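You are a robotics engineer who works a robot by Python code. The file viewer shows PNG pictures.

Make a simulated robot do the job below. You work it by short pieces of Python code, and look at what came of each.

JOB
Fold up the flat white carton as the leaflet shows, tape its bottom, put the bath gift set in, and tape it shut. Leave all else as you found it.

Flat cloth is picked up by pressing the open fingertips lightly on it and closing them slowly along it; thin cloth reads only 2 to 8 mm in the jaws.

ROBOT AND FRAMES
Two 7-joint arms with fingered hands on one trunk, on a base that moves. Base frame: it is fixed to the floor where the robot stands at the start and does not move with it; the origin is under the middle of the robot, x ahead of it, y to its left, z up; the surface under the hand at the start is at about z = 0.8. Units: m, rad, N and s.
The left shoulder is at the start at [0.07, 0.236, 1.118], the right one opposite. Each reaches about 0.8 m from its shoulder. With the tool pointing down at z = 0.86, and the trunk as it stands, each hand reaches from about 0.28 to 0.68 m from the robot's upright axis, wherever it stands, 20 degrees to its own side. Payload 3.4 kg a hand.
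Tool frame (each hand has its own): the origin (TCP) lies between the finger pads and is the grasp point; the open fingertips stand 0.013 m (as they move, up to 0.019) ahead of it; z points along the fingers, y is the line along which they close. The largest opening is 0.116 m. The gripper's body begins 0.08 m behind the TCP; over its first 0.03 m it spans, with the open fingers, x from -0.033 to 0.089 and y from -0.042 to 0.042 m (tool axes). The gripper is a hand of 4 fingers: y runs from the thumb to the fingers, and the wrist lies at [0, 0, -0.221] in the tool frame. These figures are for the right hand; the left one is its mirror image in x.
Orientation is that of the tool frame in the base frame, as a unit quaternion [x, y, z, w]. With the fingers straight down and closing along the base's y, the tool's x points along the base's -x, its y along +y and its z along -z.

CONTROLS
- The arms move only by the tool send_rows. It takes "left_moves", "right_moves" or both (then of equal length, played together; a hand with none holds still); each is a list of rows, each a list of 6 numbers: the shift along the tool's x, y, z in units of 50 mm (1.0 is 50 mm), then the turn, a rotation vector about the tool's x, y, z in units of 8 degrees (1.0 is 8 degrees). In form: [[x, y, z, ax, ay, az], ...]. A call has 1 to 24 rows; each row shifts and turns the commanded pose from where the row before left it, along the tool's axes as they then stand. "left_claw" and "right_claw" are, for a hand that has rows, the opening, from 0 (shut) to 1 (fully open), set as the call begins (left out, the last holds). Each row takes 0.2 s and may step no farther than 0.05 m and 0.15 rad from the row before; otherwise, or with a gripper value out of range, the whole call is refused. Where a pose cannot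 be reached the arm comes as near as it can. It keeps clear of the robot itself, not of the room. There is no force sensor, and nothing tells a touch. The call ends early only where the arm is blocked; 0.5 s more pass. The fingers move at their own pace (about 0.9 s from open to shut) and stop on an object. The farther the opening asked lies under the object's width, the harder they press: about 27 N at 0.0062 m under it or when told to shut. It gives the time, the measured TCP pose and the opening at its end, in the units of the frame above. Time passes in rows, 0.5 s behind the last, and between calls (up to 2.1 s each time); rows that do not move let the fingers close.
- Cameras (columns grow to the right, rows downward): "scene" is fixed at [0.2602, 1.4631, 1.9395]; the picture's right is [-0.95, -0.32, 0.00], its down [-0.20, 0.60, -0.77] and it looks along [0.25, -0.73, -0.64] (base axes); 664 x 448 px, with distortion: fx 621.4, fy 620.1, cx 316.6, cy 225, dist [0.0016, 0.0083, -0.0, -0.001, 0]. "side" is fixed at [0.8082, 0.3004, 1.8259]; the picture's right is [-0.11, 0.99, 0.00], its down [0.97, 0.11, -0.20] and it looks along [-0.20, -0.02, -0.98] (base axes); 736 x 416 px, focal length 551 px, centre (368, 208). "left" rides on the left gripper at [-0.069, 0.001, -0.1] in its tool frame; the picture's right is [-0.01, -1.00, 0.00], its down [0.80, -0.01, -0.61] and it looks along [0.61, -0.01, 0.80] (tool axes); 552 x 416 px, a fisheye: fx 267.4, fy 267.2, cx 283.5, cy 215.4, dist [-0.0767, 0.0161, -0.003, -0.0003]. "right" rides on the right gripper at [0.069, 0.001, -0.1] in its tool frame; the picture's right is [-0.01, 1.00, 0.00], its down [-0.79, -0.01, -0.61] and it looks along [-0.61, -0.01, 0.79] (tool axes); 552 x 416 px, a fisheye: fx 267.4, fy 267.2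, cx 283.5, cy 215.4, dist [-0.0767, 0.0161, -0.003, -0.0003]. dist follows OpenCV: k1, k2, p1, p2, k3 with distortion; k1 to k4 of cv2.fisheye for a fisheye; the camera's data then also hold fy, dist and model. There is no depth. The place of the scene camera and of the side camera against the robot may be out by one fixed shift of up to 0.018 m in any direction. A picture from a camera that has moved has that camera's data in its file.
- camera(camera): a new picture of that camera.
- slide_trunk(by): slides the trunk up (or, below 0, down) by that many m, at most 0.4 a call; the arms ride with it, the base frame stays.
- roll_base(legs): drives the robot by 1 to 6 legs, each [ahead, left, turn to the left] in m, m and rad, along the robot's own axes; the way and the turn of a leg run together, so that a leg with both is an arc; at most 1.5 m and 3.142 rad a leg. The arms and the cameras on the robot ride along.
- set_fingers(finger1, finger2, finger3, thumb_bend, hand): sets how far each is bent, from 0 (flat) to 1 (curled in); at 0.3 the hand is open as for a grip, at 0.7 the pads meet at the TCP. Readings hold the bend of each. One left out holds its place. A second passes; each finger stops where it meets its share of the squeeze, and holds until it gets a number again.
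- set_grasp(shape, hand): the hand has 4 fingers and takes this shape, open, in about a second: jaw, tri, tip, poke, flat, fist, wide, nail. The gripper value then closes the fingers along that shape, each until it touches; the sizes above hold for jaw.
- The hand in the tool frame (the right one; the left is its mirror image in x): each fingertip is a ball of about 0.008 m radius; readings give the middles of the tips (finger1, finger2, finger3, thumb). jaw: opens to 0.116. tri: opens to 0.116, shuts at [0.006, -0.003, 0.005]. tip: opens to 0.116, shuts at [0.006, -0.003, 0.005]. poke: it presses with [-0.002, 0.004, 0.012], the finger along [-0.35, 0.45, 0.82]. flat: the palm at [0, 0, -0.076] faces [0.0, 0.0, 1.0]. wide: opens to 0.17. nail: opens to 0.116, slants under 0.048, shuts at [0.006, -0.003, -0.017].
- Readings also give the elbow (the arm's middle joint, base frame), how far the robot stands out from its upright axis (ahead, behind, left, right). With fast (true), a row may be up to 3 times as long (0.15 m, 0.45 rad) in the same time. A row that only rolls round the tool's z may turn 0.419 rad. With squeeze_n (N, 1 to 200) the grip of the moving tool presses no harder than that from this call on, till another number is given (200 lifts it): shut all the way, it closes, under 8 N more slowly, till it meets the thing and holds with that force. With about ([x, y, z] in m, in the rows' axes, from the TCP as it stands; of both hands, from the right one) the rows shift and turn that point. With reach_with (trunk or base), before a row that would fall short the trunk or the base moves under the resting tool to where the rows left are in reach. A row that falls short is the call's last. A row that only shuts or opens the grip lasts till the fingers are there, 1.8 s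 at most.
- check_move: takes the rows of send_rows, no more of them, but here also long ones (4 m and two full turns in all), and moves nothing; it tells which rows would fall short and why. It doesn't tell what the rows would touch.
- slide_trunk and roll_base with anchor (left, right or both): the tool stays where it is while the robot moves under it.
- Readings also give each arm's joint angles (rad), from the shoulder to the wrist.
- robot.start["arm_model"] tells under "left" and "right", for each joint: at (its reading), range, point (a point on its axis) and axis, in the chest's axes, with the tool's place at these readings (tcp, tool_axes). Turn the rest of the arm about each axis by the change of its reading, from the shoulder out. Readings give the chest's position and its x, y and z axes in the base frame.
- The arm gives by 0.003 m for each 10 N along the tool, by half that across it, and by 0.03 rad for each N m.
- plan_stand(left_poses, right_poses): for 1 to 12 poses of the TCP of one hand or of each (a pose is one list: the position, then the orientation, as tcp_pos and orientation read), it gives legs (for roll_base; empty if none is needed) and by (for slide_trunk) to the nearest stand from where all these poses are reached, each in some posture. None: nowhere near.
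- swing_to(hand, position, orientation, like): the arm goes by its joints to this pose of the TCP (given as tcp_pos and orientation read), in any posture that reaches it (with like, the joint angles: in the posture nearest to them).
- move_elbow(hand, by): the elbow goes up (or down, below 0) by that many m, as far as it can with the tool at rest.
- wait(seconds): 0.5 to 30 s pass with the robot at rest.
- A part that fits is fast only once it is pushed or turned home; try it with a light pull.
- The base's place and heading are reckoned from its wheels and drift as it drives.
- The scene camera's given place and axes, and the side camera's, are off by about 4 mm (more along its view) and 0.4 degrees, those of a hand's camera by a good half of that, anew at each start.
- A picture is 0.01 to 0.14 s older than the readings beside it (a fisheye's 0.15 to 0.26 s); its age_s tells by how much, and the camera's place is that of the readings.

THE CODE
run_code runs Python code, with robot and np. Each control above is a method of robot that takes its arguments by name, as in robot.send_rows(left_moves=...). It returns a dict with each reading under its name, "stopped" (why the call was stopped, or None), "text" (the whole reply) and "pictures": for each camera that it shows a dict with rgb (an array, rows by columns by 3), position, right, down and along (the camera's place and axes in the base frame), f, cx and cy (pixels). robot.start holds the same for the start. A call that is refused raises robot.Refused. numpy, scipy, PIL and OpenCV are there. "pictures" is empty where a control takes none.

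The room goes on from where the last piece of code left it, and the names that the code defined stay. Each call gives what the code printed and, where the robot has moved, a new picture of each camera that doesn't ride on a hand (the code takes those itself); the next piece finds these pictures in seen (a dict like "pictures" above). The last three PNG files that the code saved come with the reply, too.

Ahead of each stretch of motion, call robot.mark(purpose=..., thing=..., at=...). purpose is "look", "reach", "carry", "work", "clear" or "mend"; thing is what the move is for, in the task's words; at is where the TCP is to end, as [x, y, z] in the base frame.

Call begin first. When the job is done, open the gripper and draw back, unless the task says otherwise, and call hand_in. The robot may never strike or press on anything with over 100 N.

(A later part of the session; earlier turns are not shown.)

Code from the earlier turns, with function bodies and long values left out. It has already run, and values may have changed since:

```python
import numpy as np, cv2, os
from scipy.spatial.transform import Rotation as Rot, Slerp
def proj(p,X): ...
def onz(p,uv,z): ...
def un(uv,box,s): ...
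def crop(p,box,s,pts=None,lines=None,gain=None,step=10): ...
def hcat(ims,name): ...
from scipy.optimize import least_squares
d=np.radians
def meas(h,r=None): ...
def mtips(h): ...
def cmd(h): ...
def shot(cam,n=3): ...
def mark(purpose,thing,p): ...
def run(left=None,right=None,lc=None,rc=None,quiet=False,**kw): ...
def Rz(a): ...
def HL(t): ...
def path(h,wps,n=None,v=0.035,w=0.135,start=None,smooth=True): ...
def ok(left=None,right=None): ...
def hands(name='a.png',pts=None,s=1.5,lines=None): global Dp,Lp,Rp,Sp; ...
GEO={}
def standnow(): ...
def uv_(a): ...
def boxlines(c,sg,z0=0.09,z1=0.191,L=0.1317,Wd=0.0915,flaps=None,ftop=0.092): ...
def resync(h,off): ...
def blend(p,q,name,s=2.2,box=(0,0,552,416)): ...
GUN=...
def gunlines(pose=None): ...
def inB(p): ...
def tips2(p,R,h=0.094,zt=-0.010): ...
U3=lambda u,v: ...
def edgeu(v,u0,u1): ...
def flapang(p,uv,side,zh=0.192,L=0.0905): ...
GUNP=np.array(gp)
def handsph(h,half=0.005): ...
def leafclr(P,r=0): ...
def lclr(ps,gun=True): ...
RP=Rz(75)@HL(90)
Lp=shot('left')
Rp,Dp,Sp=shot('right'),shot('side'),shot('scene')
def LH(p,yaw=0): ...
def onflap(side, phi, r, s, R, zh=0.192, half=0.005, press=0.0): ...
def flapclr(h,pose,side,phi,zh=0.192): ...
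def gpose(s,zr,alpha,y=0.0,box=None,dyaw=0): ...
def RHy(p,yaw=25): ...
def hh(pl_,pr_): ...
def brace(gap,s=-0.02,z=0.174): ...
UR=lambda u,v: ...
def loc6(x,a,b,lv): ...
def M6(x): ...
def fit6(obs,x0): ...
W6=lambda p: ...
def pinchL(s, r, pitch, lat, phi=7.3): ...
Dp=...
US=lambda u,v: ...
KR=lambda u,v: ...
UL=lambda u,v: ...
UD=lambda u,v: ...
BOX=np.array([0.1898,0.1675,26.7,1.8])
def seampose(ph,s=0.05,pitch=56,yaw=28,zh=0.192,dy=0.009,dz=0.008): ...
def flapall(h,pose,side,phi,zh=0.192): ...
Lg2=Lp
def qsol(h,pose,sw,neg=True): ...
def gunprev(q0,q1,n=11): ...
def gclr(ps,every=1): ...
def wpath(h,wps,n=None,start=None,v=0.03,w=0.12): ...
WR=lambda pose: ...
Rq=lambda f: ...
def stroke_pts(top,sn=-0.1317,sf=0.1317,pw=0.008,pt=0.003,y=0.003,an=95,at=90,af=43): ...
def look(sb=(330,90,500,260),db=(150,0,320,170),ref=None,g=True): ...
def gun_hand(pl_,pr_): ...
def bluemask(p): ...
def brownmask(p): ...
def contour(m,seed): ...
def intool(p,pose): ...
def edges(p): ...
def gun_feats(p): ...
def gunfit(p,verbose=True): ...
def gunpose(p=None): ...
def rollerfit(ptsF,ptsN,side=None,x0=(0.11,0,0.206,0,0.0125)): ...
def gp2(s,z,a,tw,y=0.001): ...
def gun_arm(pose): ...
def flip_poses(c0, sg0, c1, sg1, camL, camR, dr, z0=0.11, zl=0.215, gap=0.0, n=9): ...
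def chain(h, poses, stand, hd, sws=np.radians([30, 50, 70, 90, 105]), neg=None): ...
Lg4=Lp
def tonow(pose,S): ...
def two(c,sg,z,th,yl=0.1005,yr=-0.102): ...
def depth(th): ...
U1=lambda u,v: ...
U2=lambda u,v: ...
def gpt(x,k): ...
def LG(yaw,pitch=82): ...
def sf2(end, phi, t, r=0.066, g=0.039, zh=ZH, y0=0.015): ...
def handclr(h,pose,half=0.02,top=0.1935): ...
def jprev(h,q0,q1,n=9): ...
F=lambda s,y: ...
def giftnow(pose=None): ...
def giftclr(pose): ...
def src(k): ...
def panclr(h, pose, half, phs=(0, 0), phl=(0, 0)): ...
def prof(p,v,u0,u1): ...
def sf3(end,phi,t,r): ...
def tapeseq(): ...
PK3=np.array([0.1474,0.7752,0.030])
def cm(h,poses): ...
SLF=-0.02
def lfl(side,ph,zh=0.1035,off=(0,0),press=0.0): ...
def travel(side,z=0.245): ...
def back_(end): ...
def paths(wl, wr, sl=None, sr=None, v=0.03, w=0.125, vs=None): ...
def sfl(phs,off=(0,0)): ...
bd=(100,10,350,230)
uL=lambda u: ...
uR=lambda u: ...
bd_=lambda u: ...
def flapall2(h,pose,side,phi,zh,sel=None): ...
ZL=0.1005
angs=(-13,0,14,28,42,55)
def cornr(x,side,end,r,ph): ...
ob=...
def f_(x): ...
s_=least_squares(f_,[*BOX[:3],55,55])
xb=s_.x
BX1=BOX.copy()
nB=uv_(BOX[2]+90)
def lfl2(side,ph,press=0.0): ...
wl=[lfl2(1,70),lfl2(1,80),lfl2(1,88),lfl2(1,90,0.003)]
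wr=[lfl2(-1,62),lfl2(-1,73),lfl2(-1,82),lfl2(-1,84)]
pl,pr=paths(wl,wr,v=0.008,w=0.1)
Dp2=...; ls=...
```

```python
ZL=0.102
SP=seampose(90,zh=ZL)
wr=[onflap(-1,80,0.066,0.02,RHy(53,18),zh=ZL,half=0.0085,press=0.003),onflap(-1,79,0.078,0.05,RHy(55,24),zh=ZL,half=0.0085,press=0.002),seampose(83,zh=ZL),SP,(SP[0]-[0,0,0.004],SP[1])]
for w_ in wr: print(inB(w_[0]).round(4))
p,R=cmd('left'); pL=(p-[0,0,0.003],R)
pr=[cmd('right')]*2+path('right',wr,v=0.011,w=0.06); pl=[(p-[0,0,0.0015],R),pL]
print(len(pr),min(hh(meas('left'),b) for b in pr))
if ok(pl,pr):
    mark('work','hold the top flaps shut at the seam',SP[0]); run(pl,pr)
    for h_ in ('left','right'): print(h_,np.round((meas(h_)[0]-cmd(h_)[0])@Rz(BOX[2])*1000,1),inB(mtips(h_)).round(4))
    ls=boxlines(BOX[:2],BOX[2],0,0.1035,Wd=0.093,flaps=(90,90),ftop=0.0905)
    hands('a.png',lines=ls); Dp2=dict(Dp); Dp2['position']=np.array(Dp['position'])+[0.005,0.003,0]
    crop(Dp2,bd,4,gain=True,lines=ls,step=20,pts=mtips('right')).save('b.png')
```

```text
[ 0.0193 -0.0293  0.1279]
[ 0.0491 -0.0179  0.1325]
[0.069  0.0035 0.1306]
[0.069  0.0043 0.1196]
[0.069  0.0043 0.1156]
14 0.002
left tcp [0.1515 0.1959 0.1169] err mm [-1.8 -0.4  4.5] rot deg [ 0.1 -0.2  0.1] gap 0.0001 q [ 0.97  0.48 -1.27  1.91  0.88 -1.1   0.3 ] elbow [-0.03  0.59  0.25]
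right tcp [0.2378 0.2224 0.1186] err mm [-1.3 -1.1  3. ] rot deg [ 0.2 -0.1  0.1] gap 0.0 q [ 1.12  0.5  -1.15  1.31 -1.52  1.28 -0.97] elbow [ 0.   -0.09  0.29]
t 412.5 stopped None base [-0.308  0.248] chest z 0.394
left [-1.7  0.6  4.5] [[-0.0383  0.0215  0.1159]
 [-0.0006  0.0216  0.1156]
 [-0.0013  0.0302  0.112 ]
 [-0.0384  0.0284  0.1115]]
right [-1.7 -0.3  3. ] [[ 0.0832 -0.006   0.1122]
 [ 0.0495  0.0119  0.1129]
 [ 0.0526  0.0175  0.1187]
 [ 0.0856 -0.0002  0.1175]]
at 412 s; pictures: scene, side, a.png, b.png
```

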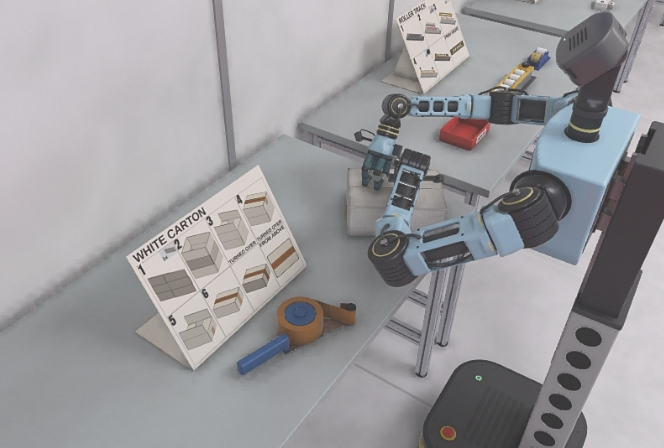

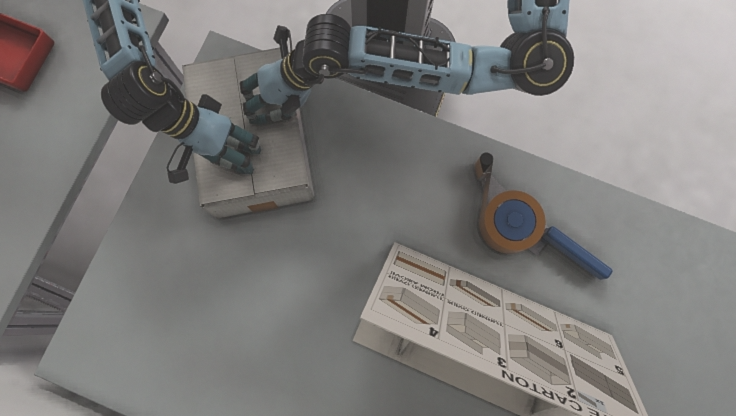

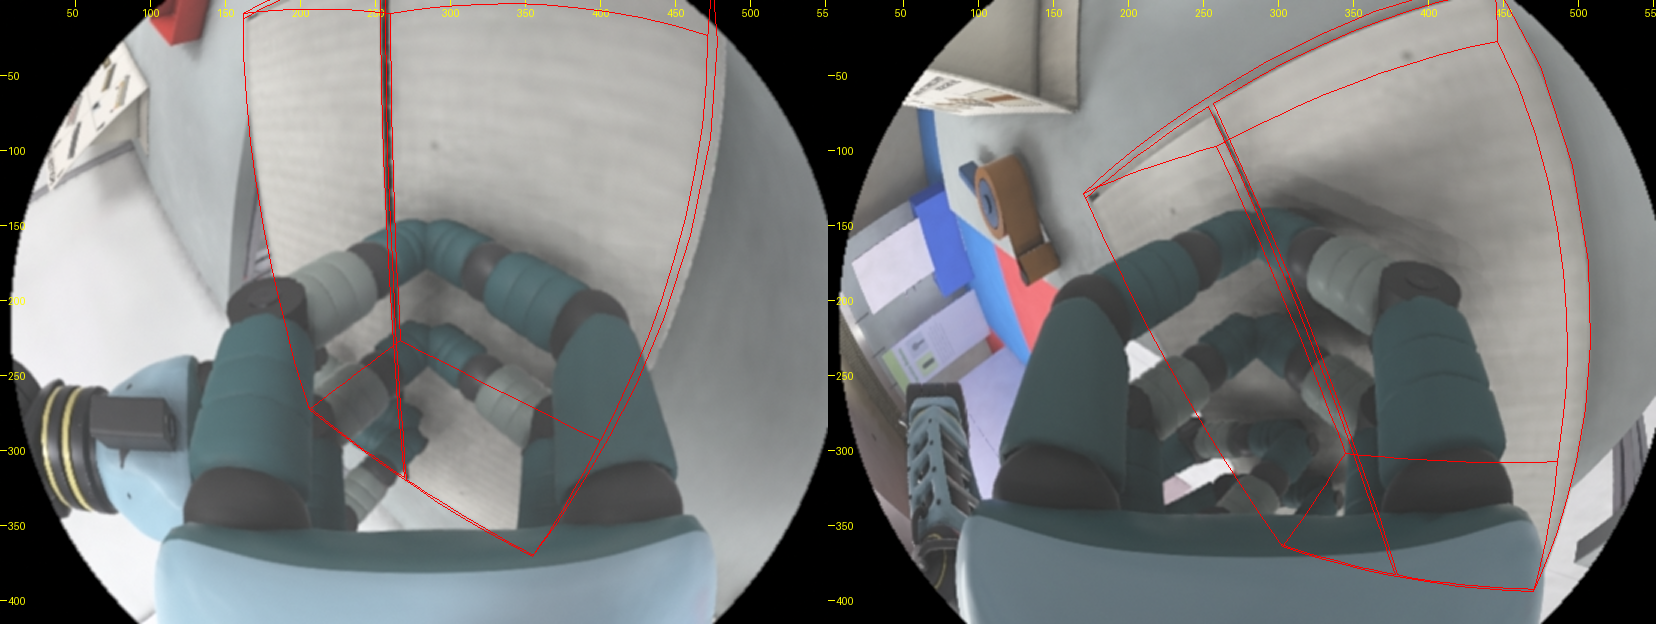

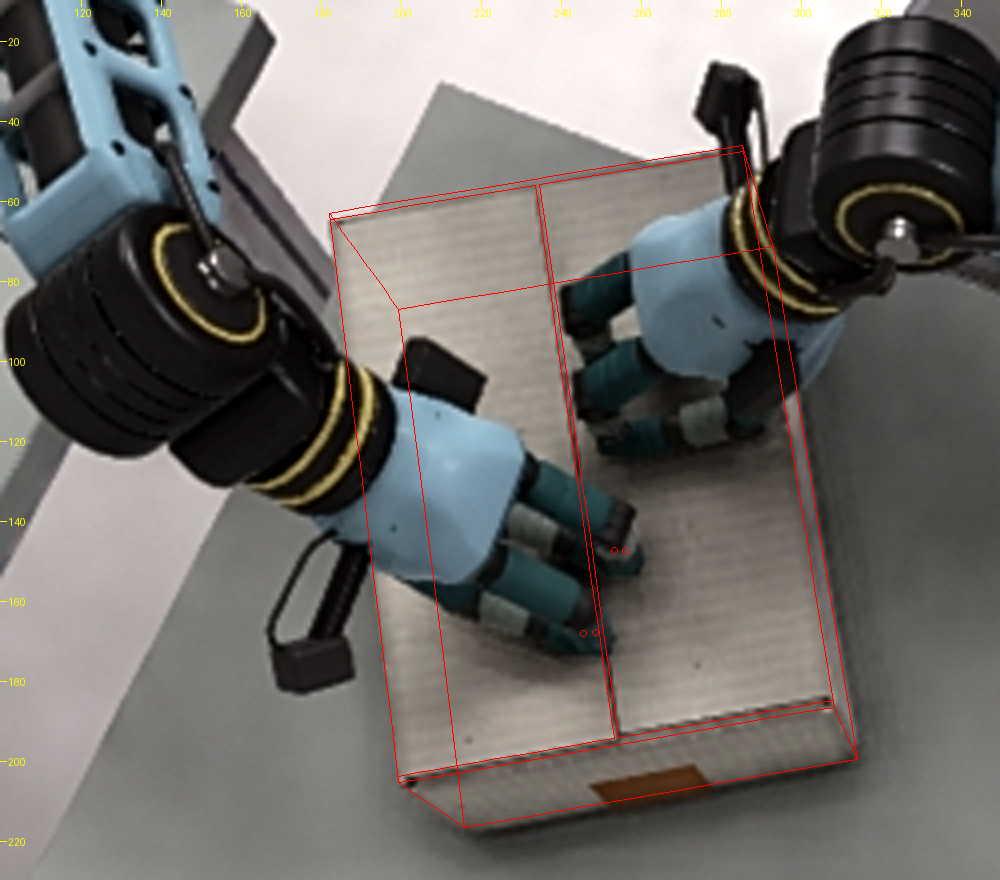

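```python
p,R=cmd('left'); q,Q=cmd('right')
pr=[(q+[0,0,-0.0015],Q),(q+[0,0,-0.003],Q)]
pl=[(p,R),(p+[0,0,0.003],R),(p+[0,0,0.010]+0.001*nB,R),(p+[0,0,0.022]+0.006*nB,R),(p+[0,0,0.035]+0.016*nB,R),(p+[0,0,0.042]+0.024*nB,R)]
mark('clear','white carton',pl[-1][0]); run(pl,pr)
print(inB(mtips('right')).round(4))
ls=boxlines(BOX[:2],BOX[2],0,0.104,Wd=0.093,flaps=(90,90),ftop=0.0905)
hands('a.png',lines=ls); Lbox,Rbox,Dbox=Lp,Rp,Dp
wl=[(np.array([0.14,0.33,0.20]),Rz(38)@HL(64)),(np.array([0.145,0.62,0.19]),Rz(65)@HL(85)),(PK3+[0,-0.01,0.12],RP),(PK3+[0,0,0.06],RP)]
pl=path('left',wl); print(len(pl),ok(pl),lclr(pl,gun=False).min(1),min(hh(a,meas('right')) for a in pl),np.degrees(Rot.from_matrix(RP@HL(90).T).as_rotvec()))
```

```text
left tcp [0.1388 0.216  0.155 ] err mm [-1.6 -0.5  0.6] rot deg [-0.   0.1  0. ] gap 0.0001 q [ 1.02  0.56 -1.23  2.03  0.96 -1.16  0.32] elbow [-0.04  0.61  0.27]
right tcp [0.2376 0.2221 0.1175] err mm [-1.5 -1.4  4.9] rot deg [ 0.3 -0.2  0.2] gap 0.0 q [ 1.11  0.5  -1.15  1.3  -1.52  1.28 -0.98] elbow [ 0.   -0.09  0.29]
t 414.8 stopped None base [-0.308  0.248] chest z 0.395
[[ 0.0839 -0.006   0.1113]
 [ 0.0491  0.0118  0.1117]
 [ 0.0523  0.0174  0.1176]
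 [ 0.0853 -0.0003  0.1165]]
21 True [0.1   0.078] 0.0321 [ 0.  0. 75.]
at 415 s; pictures: scene, side, a.png
```

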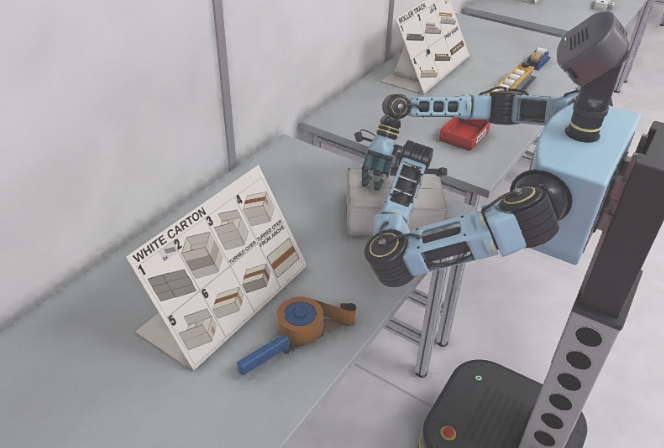

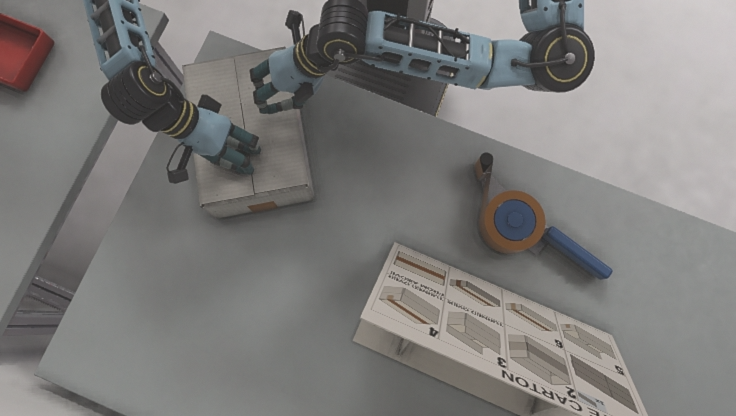

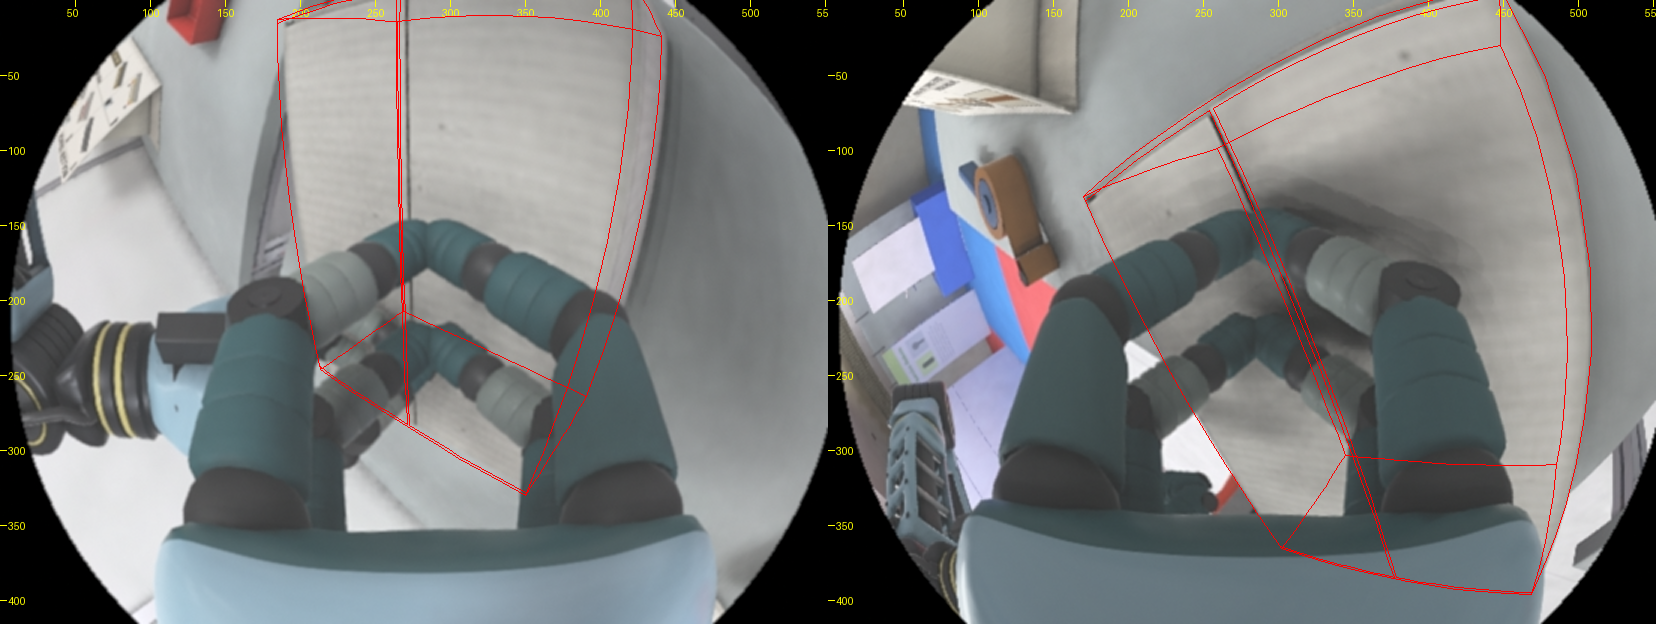

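```python
mark('reach','tape dispenser',PK3); run(pl,lc=0.42)
hands('a.png',lines=gunlines((PK3,RP)))
crop(Lp,(100,0,480,340),3,lines=gunlines((PK3,RP)),step=20).save('b.png')
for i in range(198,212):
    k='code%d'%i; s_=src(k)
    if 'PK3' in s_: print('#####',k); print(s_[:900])
```

```text
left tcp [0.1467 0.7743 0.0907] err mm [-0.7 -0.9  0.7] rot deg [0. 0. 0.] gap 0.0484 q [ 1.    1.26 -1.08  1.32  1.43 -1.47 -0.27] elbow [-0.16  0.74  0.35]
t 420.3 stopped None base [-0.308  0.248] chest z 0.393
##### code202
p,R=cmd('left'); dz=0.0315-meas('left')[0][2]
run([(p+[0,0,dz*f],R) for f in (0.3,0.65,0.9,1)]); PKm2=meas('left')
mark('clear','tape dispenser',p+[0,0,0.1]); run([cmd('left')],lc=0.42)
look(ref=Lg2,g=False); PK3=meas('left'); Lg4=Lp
at 420 s; pictures: scene, side, a.png, b.png
```

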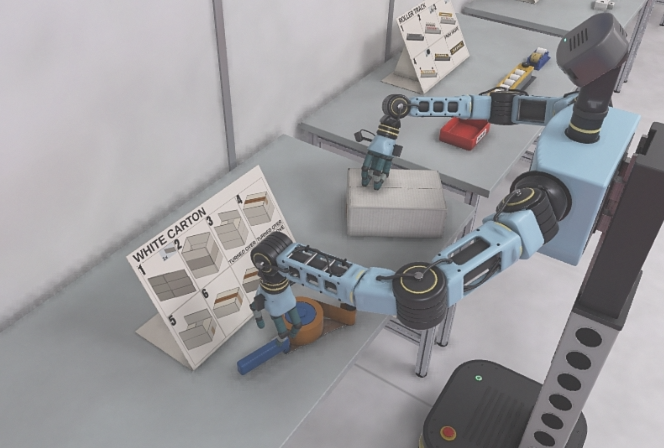

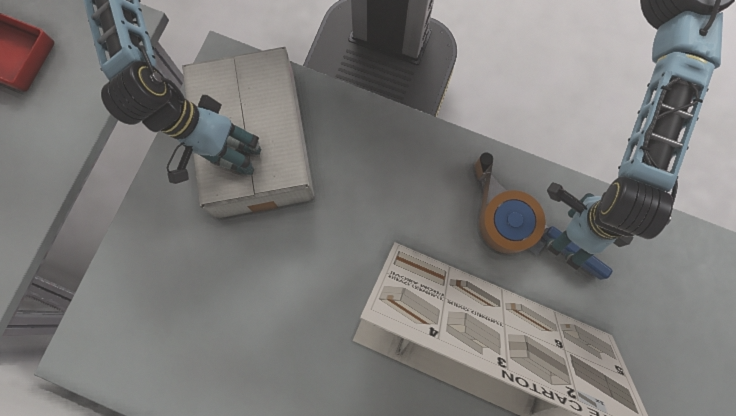

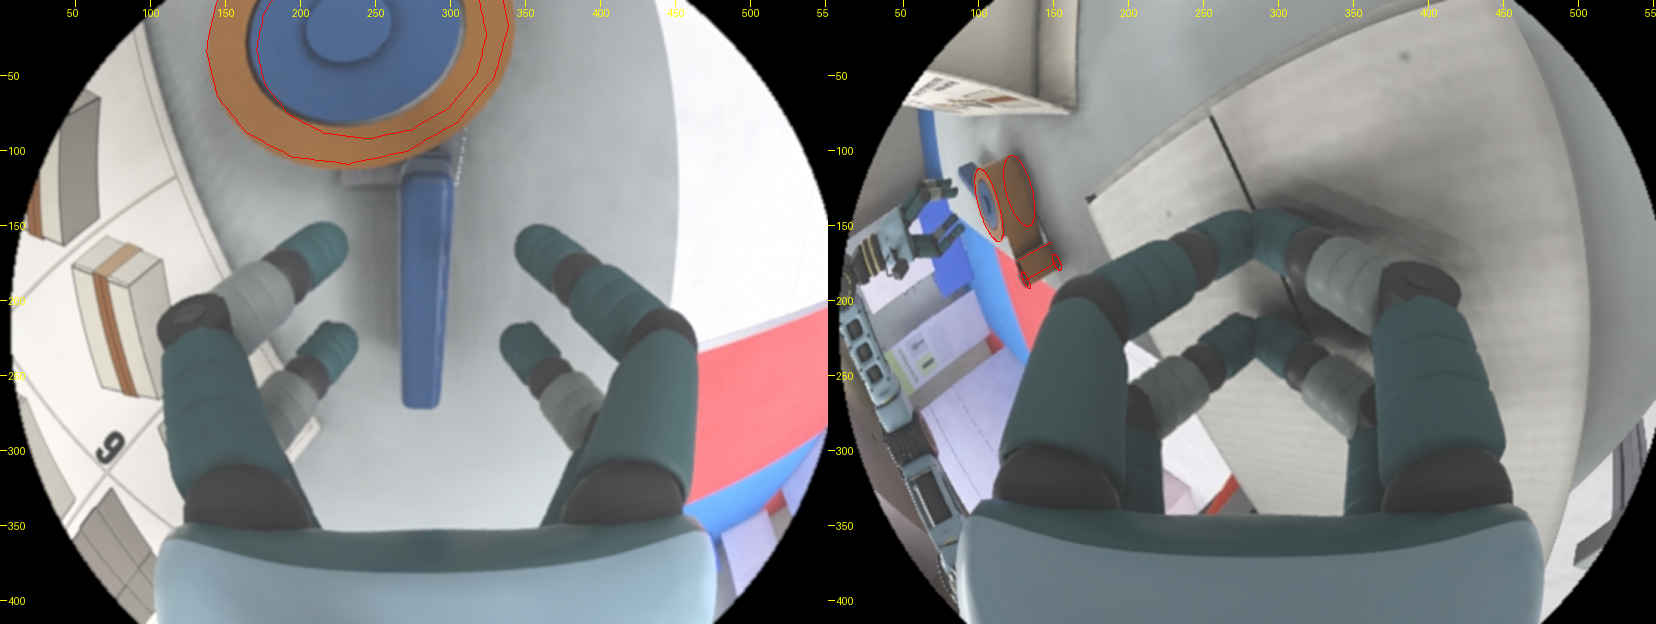

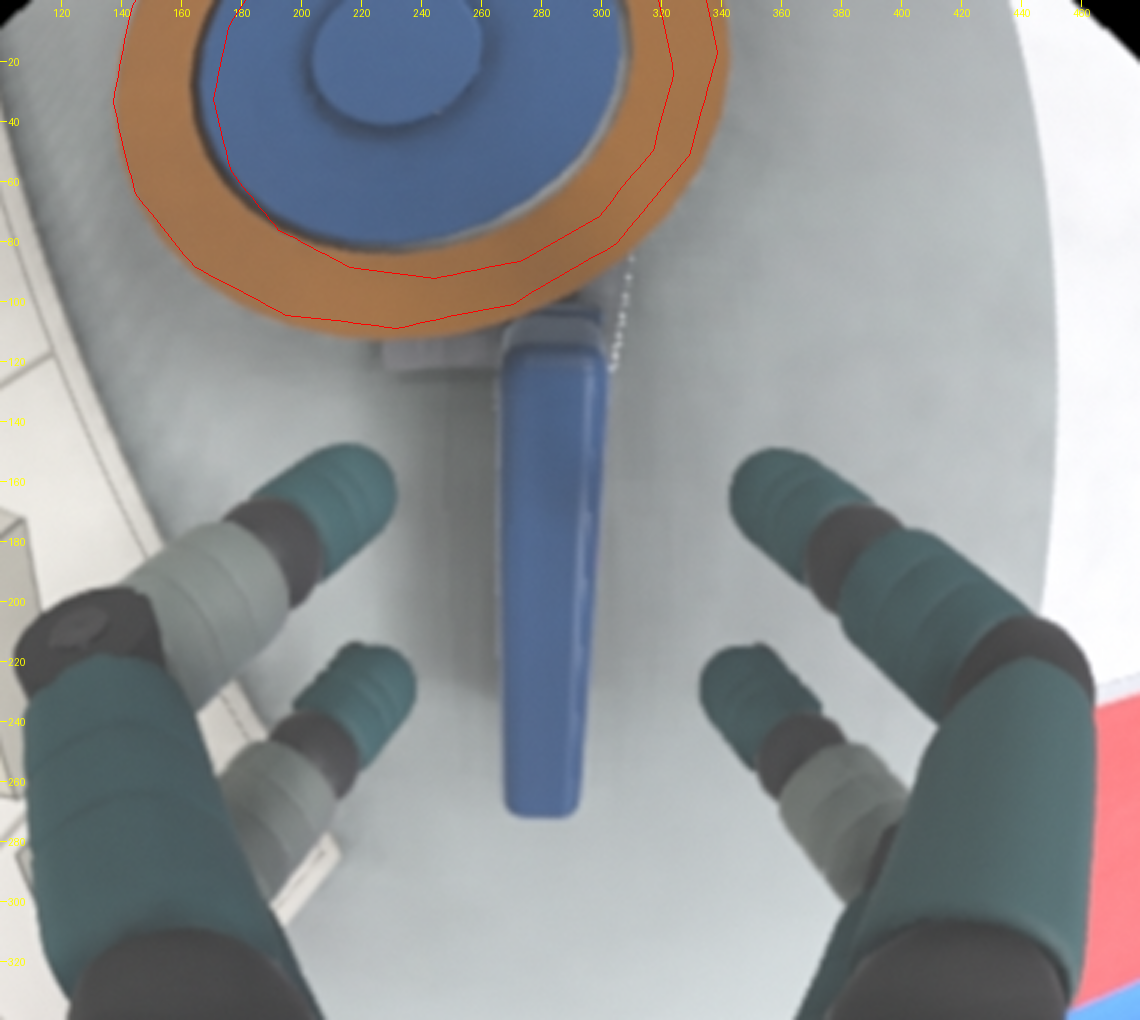

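```python
resync('left',meas('left')[0]-cmd('left')[0])
tg=PK3+0.001*RP[:,0]-0.0008*RP[:,1]+[0,0,0.0008]
pl=path('left',[(tg,RP)],n=5)
if ok(pl):
    run(pl); Lq=shot('left')
    run([pl[-1]],lc=0,squeeze_n=200)
hands('a.png',lines=gunlines())
blend(Lq,Lg4,'b.png',1.5); blend(Lp,Lg2,'c.png',1.5)
```

```text
left tcp [0.1461 0.7761 0.0303] err mm [-0.7 -0.3 -0.5] rot deg [0. 0. 0.] gap 0.0484 q [ 0.9   1.2  -1.1   1.22  1.41 -1.34 -0.3 ] elbow [-0.15  0.74  0.32]
t 421.8 stopped None base [-0.308  0.248] chest z 0.393
left tcp [0.1462 0.7761 0.0301] err mm [-0.6 -0.3 -0.7] rot deg [ 0.  -0.2  0. ] gap 0.0173 q [ 0.9   1.2  -1.1   1.22  1.41 -1.33 -0.3 ] elbow [-0.15  0.73  0.33]
t 423.8 stopped None base [-0.308  0.248] chest z 0.393
at 424 s; pictures: scene, side, a.png, b.png, c.png
```

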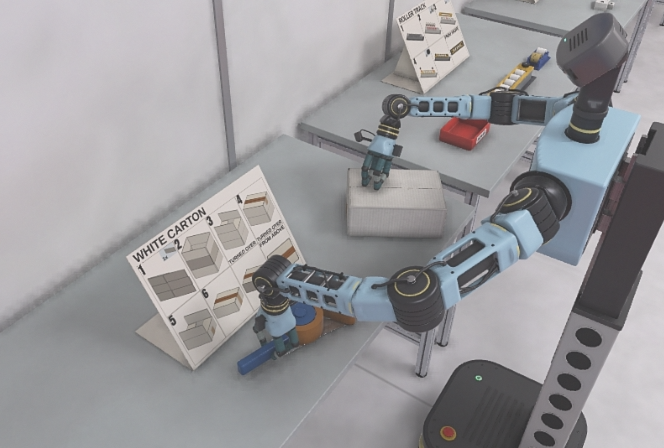

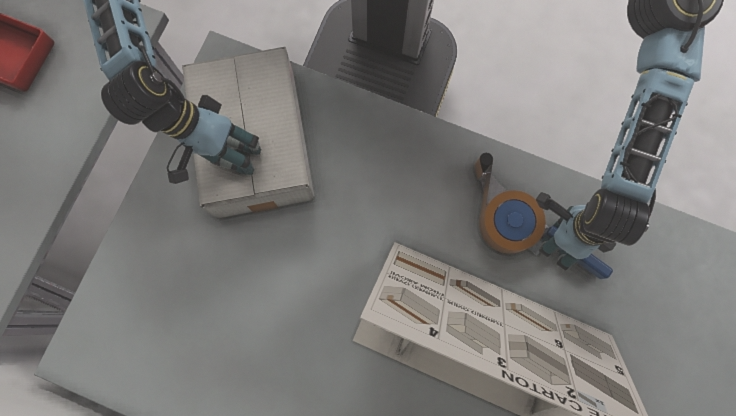

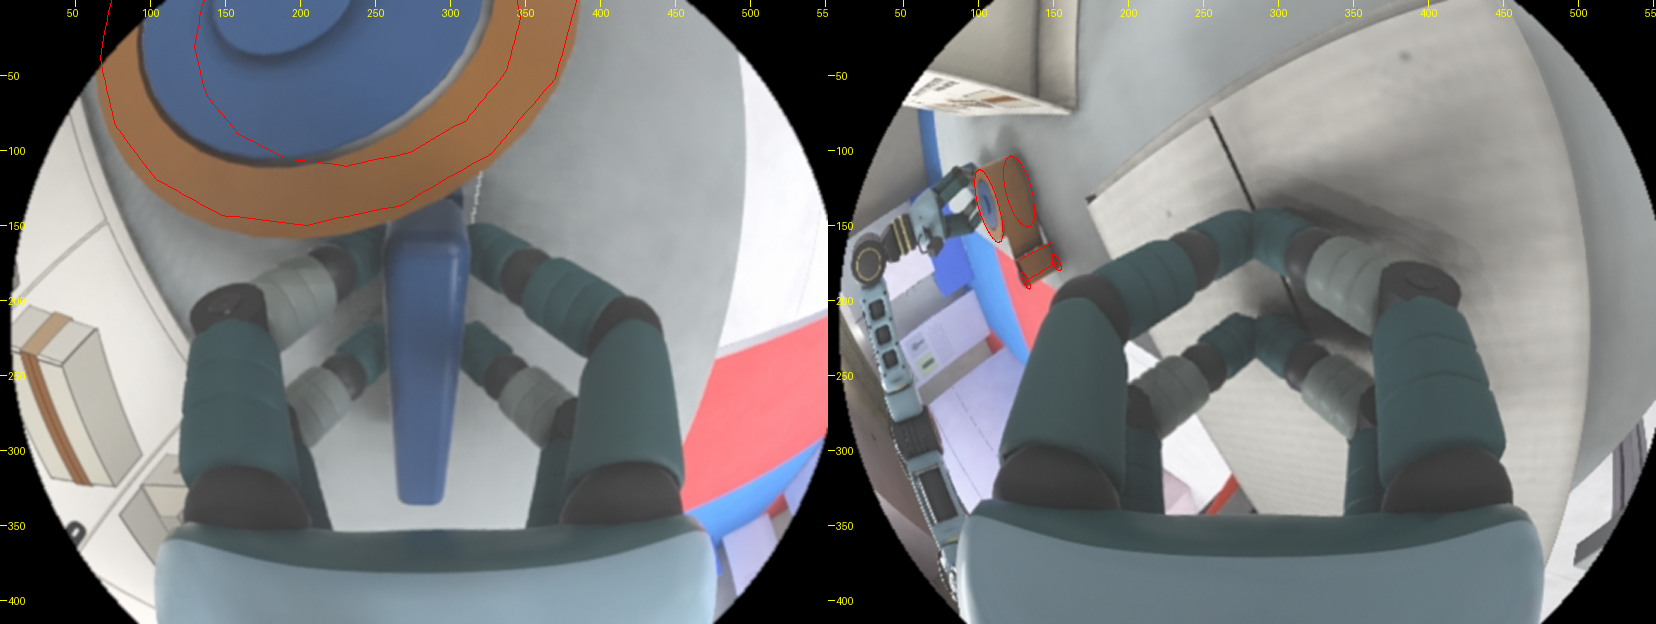

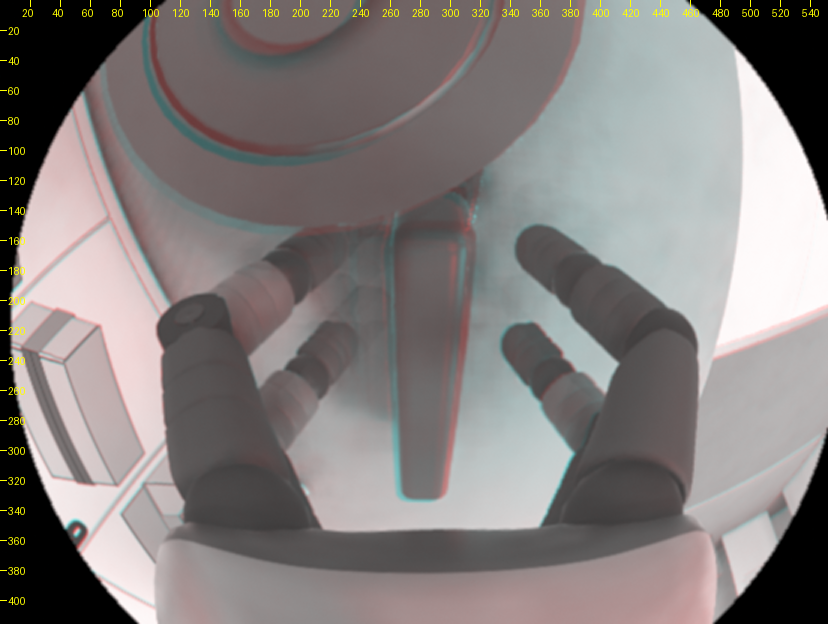

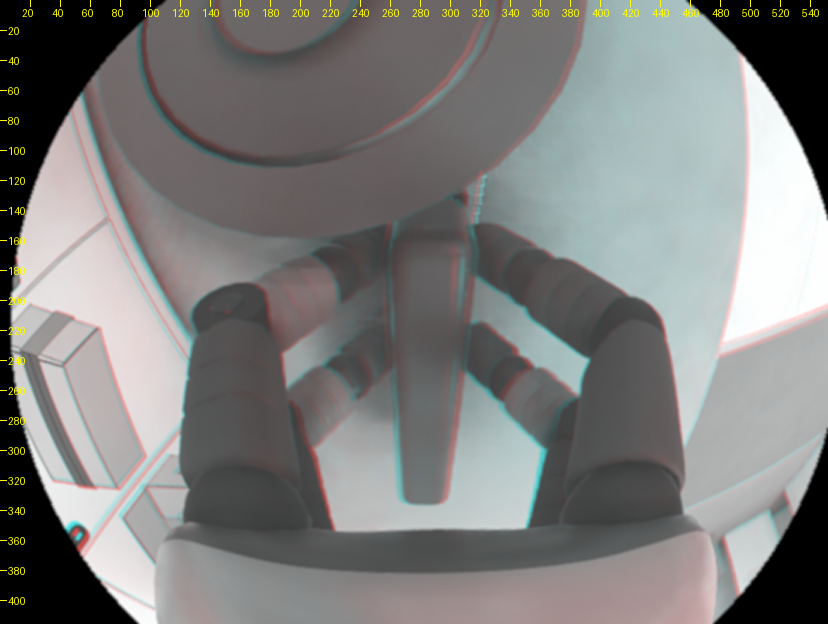

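```python
Lg5=Lp
Dn=shot('side',6); Dn['position']=np.array(Dn['position'])+[0.005,0.003,0]
TZ=0.104
ls=boxlines(BOX[:2],BOX[2],0,TZ,L=0.1325,Wd=0.093,flaps=(90,90),ftop=0.0905)
hcat([crop(Dn,(170,35,325,230),5.5,gain=True,lines=ls),crop(Sp,(335,155,460,250),6,gain=True,lines=ls)],'a.png')
for v in (5,40,80,120,140,270):
    a=np.asarray(Lbox['rgb'],float).mean(2)[v-2:v+3,262:285].mean(0); u=262+a.argmin(); print('L seam',v,u,inB(onz(Lbox,(u,v),TZ)).round(4))
for v,u0 in ((85,250),(110,260),(130,270),(195,295)):
    a=np.asarray(Rp['rgb'],float).mean(2)[v,u0:u0+22]; u=u0+a.argmin(); print('R seam',v,u,inB(onz(Rp,(u,v),TZ)).round(4))
for v,u0 in ((65,228),(90,230),(110,234),(180,245),(190,245)):
    a=np.asarray(Dn['rgb'],float).mean(2)[v,u0:u0+16]; i=a.argmin(); u=u0+i+0.5*(a[i-1]-a[i+1])/(a[i-1]-2*a[i]+a[i+1]); print('D seam',v,round(u,1),inB(onz(Dn,(u,v),TZ)).round(4))
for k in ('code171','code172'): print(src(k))
```

```text
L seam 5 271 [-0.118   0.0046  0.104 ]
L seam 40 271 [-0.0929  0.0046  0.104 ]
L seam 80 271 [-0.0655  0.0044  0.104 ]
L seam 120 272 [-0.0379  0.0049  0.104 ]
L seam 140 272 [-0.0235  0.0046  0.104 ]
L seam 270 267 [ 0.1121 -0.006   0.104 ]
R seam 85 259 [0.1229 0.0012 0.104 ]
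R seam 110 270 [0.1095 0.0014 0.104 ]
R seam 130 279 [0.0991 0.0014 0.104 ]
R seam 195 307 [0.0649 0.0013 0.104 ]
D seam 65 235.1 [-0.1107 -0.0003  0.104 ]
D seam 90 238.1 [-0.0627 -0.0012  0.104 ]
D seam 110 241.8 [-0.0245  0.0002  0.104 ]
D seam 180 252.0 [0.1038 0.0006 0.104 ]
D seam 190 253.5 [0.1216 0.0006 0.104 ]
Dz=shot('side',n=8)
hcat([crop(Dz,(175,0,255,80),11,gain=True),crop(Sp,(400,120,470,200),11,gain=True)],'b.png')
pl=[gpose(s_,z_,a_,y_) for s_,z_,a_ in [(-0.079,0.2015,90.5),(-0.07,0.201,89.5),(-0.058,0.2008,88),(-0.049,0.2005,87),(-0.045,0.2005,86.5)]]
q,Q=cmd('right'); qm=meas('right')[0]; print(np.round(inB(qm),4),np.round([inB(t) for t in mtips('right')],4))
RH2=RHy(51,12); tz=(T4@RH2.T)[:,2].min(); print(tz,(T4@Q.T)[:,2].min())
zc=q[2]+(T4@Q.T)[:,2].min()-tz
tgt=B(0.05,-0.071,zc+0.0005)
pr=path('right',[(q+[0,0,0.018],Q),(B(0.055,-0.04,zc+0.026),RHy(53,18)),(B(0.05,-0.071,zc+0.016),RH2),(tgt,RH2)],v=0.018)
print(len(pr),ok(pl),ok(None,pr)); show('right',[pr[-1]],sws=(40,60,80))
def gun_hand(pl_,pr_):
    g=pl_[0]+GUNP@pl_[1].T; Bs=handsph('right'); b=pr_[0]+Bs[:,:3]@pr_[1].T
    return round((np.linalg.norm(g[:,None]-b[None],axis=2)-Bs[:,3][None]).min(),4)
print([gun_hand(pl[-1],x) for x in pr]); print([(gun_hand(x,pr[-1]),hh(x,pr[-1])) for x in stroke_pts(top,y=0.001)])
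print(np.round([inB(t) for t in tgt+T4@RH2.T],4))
at 424 s; pictures: a.png
```

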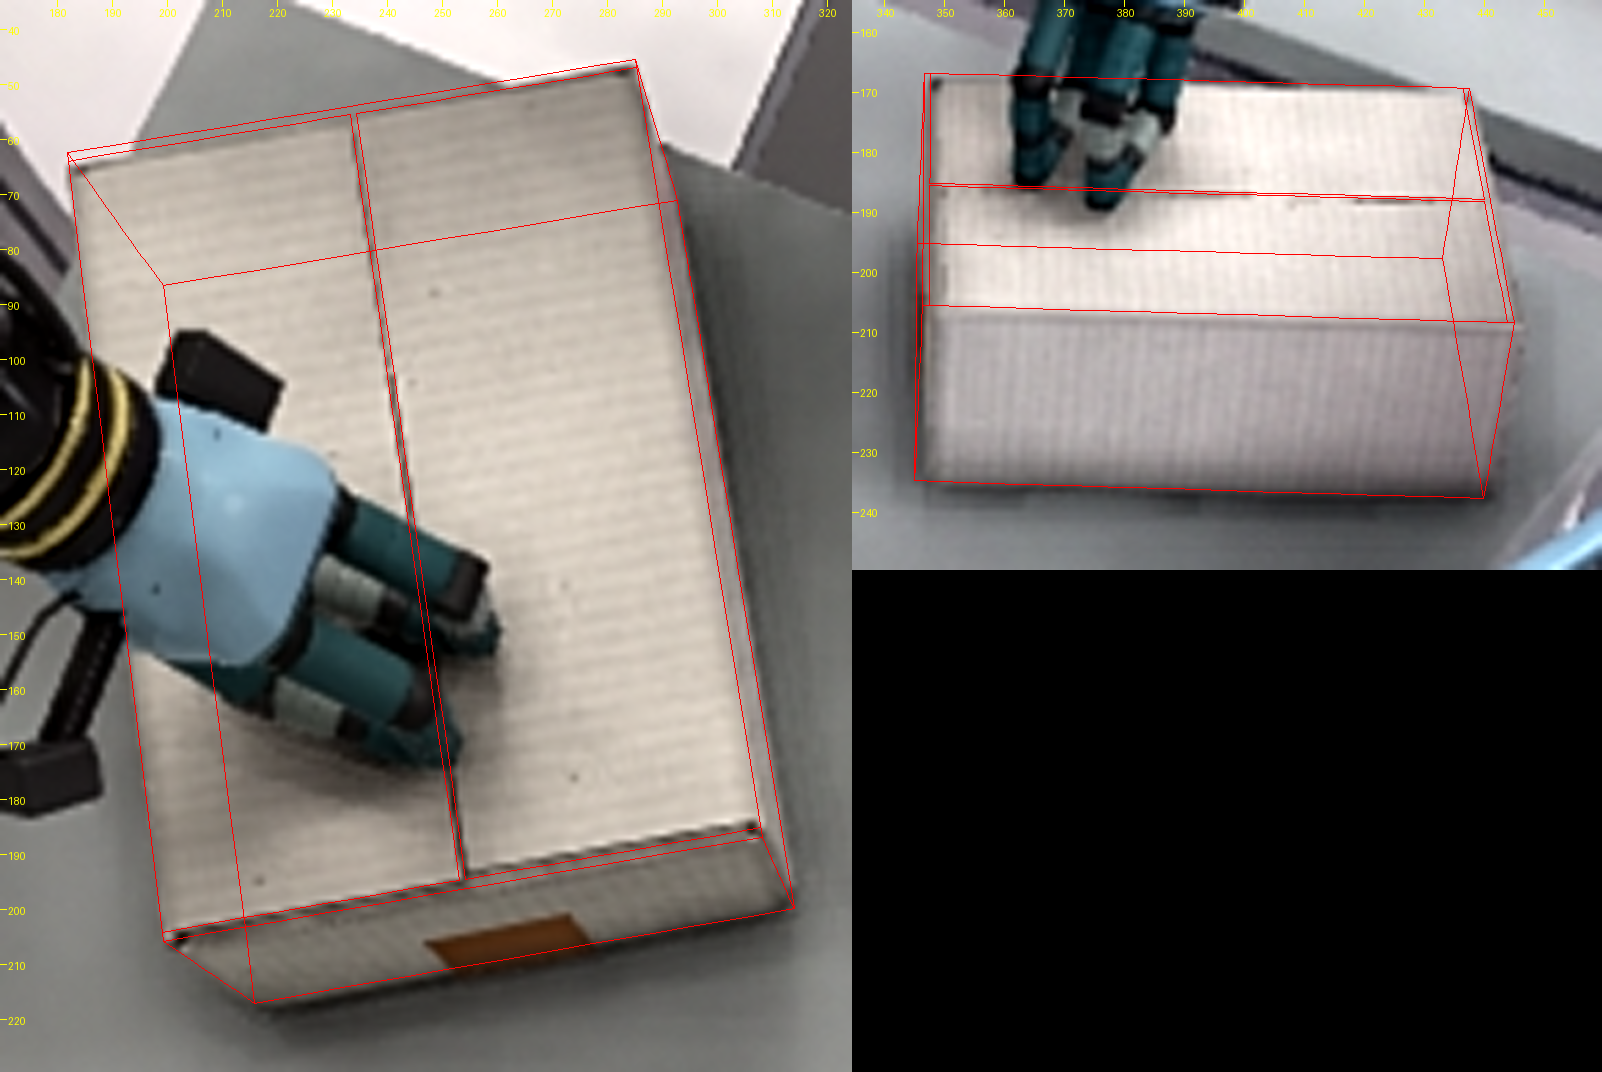

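```python
WN,WF,RR,YT=-0.131,0.1315,0.0125,0.002
def gbox(pose,top=TZ):
    gb=inB(pose[0]+GUNP@pose[1].T); return round(np.linalg.norm(np.maximum(np.abs(gb-[0,0,top/2])-[0.132,0.093,top/2],0),axis=1).min(),3)
def gall(ps,every=1):
    st_,hd=standnow(); S=st_+Rz(hd)@GEO['left']['S']
    for p,R in ps[::every]:
        g=p+GUNP@R.T; w=p-0.221*R[:,2]
        print('rol',inB(p+R@GUN['rol']).round(3),'zmin %.3f xmin %.3f box %.3f leaf %.3f'%(g[:,2].min(),g[:,0].min(),gbox((p,R)),lclr([(p,R)])[0,0]),'rhand',gun_hand((p,R),meas('right')),'rarm',gun_arm((p,R)),'hh',hh((p,R),meas('right')),'wr',w.round(2),'D %.3f'%np.linalg.norm(w-S))
p,R=cmd('left'); PRE=gpose(-0.162,0.056,95.5,YT)
carry=[WR((p+[0,0,0.045],R)),(np.array([0.125,0.755,0.37]),Rz(63)@HL(82)),(np.array([0.12,0.64,0.45]),Rq(0.25)),(np.array([0.075,0.45,0.475]),Rq(0.55)),(np.array([-0.03,0.31,0.43]),Rq(0.82)),WR(gpose(-0.17,0.16,95,y=-0.002)),WR(PRE)]
pl=wpath('left',carry); print(len(pl)); gall(pl); print(ok(pl))
```

```text
35
rol [0.121 0.412 0.034] zmin 0.005 xmin 0.052 box 0.308 leaf 0.050 rhand 0.3812 rarm 0.572 hh 0.4453 wr [0.15 0.78 0.26] D 0.507
rol [0.121 0.412 0.052] zmin 0.023 xmin 0.052 box 0.308 leaf 0.058 rhand 0.3768 rarm 0.565 hh 0.4445 wr [0.15 0.78 0.28] D 0.503
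rol [0.12  0.413 0.08 ] zmin 0.051 xmin 0.050 box 0.308 leaf 0.072 rhand 0.3722 rarm 0.555 hh 0.4441 wr [0.15 0.78 0.3 ] D 0.496
rol [0.108 0.417 0.109] zmin 0.080 xmin 0.037 box 0.299 leaf 0.093 rhand 0.3713 rarm 0.547 hh 0.441 wr [0.14 0.77 0.33] D 0.481
rol [0.093 0.417 0.135] zmin 0.105 xmin 0.023 box 0.286 leaf 0.109 rhand 0.3623 rarm 0.534 hh 0.4359 wr [0.13 0.76 0.36] D 0.464
rol [0.085 0.425 0.147] zmin 0.116 xmin 0.012 box 0.282 leaf 0.111 rhand 0.3554 rarm 0.524 hh 0.4338 wr [0.12 0.75 0.38] D 0.455
rol [0.082 0.441 0.151] zmin 0.121 xmin 0.000 box 0.287 leaf 0.112 rhand 0.3563 rarm 0.522 hh 0.4339 wr [0.12 0.74 0.4 ] D 0.446
rol [0.081 0.453 0.156] zmin 0.125 xmin -0.008 box 0.287 leaf 0.112 rhand 0.3561 rarm 0.519 hh 0.4316 wr [0.12 0.72 0.41] D 0.438
rol [0.083 0.464 0.16 ] zmin 0.129 xmin -0.013 box 0.287 leaf 0.112 rhand 0.3529 rarm 0.514 hh 0.422 wr [0.12 0.7  0.42] D 0.429
rol [0.086 0.472 0.164] zmin 0.133 xmin -0.016 box 0.285 leaf 0.111 rhand 0.3486 rarm 0.508 hh 0.4109 wr [0.12 0.68 0.43] D 0.420
rol [0.091 0.478 0.168] zmin 0.137 xmin -0.016 box 0.282 leaf 0.109 rhand 0.3438 rarm 0.501 hh 0.3985 wr [0.12 0.66 0.44] D 0.412
rol [0.097 0.482 0.172] zmin 0.140 xmin -0.013 box 0.277 leaf 0.108 rhand 0.3384 rarm 0.493 hh 0.3851 wr [0.12 0.64 0.45] D 0.403
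rol [0.105 0.475 0.173] zmin 0.142 xmin -0.004 box 0.261 leaf 0.104 rhand 0.3219 rarm 0.476 hh 0.3649 wr [0.12 0.62 0.45] D 0.394
rol [0.111 0.461 0.174] zmin 0.143 xmin 0.007 box 0.242 leaf 0.103 rhand 0.2992 rarm 0.454 hh 0.3399 wr [0.11 0.6  0.46] D 0.384
rol [0.115 0.443 0.176] zmin 0.145 xmin 0.019 box 0.220 leaf 0.105 rhand 0.2733 rarm 0.429 hh 0.3129 wr [0.11 0.57 0.46] D 0.372
rol [0.117 0.422 0.179] zmin 0.148 xmin 0.031 box 0.200 leaf 0.110 rhand 0.2459 rarm 0.401 hh 0.2851 wr [0.1  0.54 0.47] D 0.361
rol [0.118 0.399 0.182] zmin 0.152 xmin 0.043 box 0.181 leaf 0.117 rhand 0.2182 rarm 0.373 hh 0.2579 wr [0.09 0.51 0.47] D 0.351
rol [0.118 0.375 0.185] zmin 0.155 xmin 0.055 box 0.164 leaf 0.127 rhand 0.1898 rarm 0.345 hh 0.2324 wr [0.09 0.48 0.47] D 0.343
rol [0.119 0.351 0.189] zmin 0.159 xmin 0.068 box 0.150 leaf 0.153 rhand 0.1636 rarm 0.316 hh 0.2099 wr [0.08 0.46 0.47] D 0.335
rol [0.111 0.315 0.187] zmin 0.158 xmin 0.081 box 0.133 leaf 0.175 rhand 0.1315 rarm 0.271 hh 0.1874 wr [0.07 0.43 0.47] D 0.328
rol [0.096 0.275 0.183] zmin 0.155 xmin 0.089 box 0.118 leaf 0.184 rhand 0.1043 rarm 0.226 hh 0.1654 wr [0.05 0.41 0.47] D 0.320
rol [0.077 0.237 0.179] zmin 0.152 xmin 0.086 box 0.103 leaf 0.189 rhand 0.0906 rarm 0.184 hh 0.141 wr [0.04 0.38 0.46] D 0.310
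rol [0.054 0.2   0.175] zmin 0.149 xmin 0.074 box 0.092 leaf 0.209 rhand 0.0852 rarm 0.152 hh 0.116 wr [0.02 0.36 0.46] D 0.301
rol [0.028 0.164 0.171] zmin 0.146 xmin 0.057 box 0.067 leaf 0.238 rhand 0.0791 rarm 0.134 hh 0.0929 wr [0.   0.34 0.45] D 0.293
rol [0.001 0.131 0.168] zmin 0.145 xmin 0.038 box 0.045 leaf 0.274 rhand 0.0734 rarm 0.121 hh 0.086 wr [-0.02  0.32  0.44] D 0.286
rol [-0.029  0.1    0.167] zmin 0.146 xmin 0.019 box 0.042 leaf 0.313 rhand 0.0653 rarm 0.109 hh 0.0929 wr [-0.04  0.3   0.43] D 0.280
rol [-0.067  0.072  0.166] zmin 0.147 xmin -0.006 box 0.043 leaf 0.354 rhand 0.0772 rarm 0.101 hh 0.1098 wr [-0.06  0.29  0.41] D 0.273
rol [-0.107  0.046  0.164] zmin 0.147 xmin -0.034 box 0.043 leaf 0.395 rhand 0.1 rarm 0.099 hh 0.1355 wr [-0.09  0.27  0.4 ] D 0.268
rol [-0.143  0.023  0.162] zmin 0.147 xmin -0.060 box 0.044 leaf 0.432 rhand 0.1236 rarm 0.096 hh 0.1564 wr [-0.11  0.26  0.38] D 0.267
rol [-0.167  0.002  0.16 ] zmin 0.148 xmin -0.076 box 0.054 leaf 0.459 rhand 0.1443 rarm 0.077 hh 0.1699 wr [-0.12  0.25  0.36] D 0.269
rol [-0.17  -0.002  0.142] zmin 0.130 xmin -0.077 box 0.042 leaf 0.457 rhand 0.1535 rarm 0.081 hh 0.1691 wr [-0.12  0.25  0.33] D 0.273
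rol [-0.168 -0.002  0.114] zmin 0.102 xmin -0.077 box 0.026 leaf 0.449 rhand 0.1639 rarm 0.093 hh 0.1682 wr [-0.12  0.25  0.31] D 0.279
rol [-0.166 -0.     0.083] zmin 0.071 xmin -0.075 box 0.022 leaf 0.437 rhand 0.1637 rarm 0.103 hh 0.1609 wr [-0.12  0.25  0.28] D 0.289
rol [-0.163  0.001  0.063] zmin 0.051 xmin -0.074 box 0.019 leaf 0.429 rhand 0.1654 rarm 0.109 hh 0.1558 wr [-0.12  0.26  0.26] D 0.297
rol [-0.162  0.002  0.056] zmin 0.044 xmin -0.073 box 0.018 leaf 0.426 rhand 0.1664 rarm 0.11 hh 0.1544 wr [-0.12  0.26  0.25] D 0.299
True
at 424 s; pictures: scene, side
```

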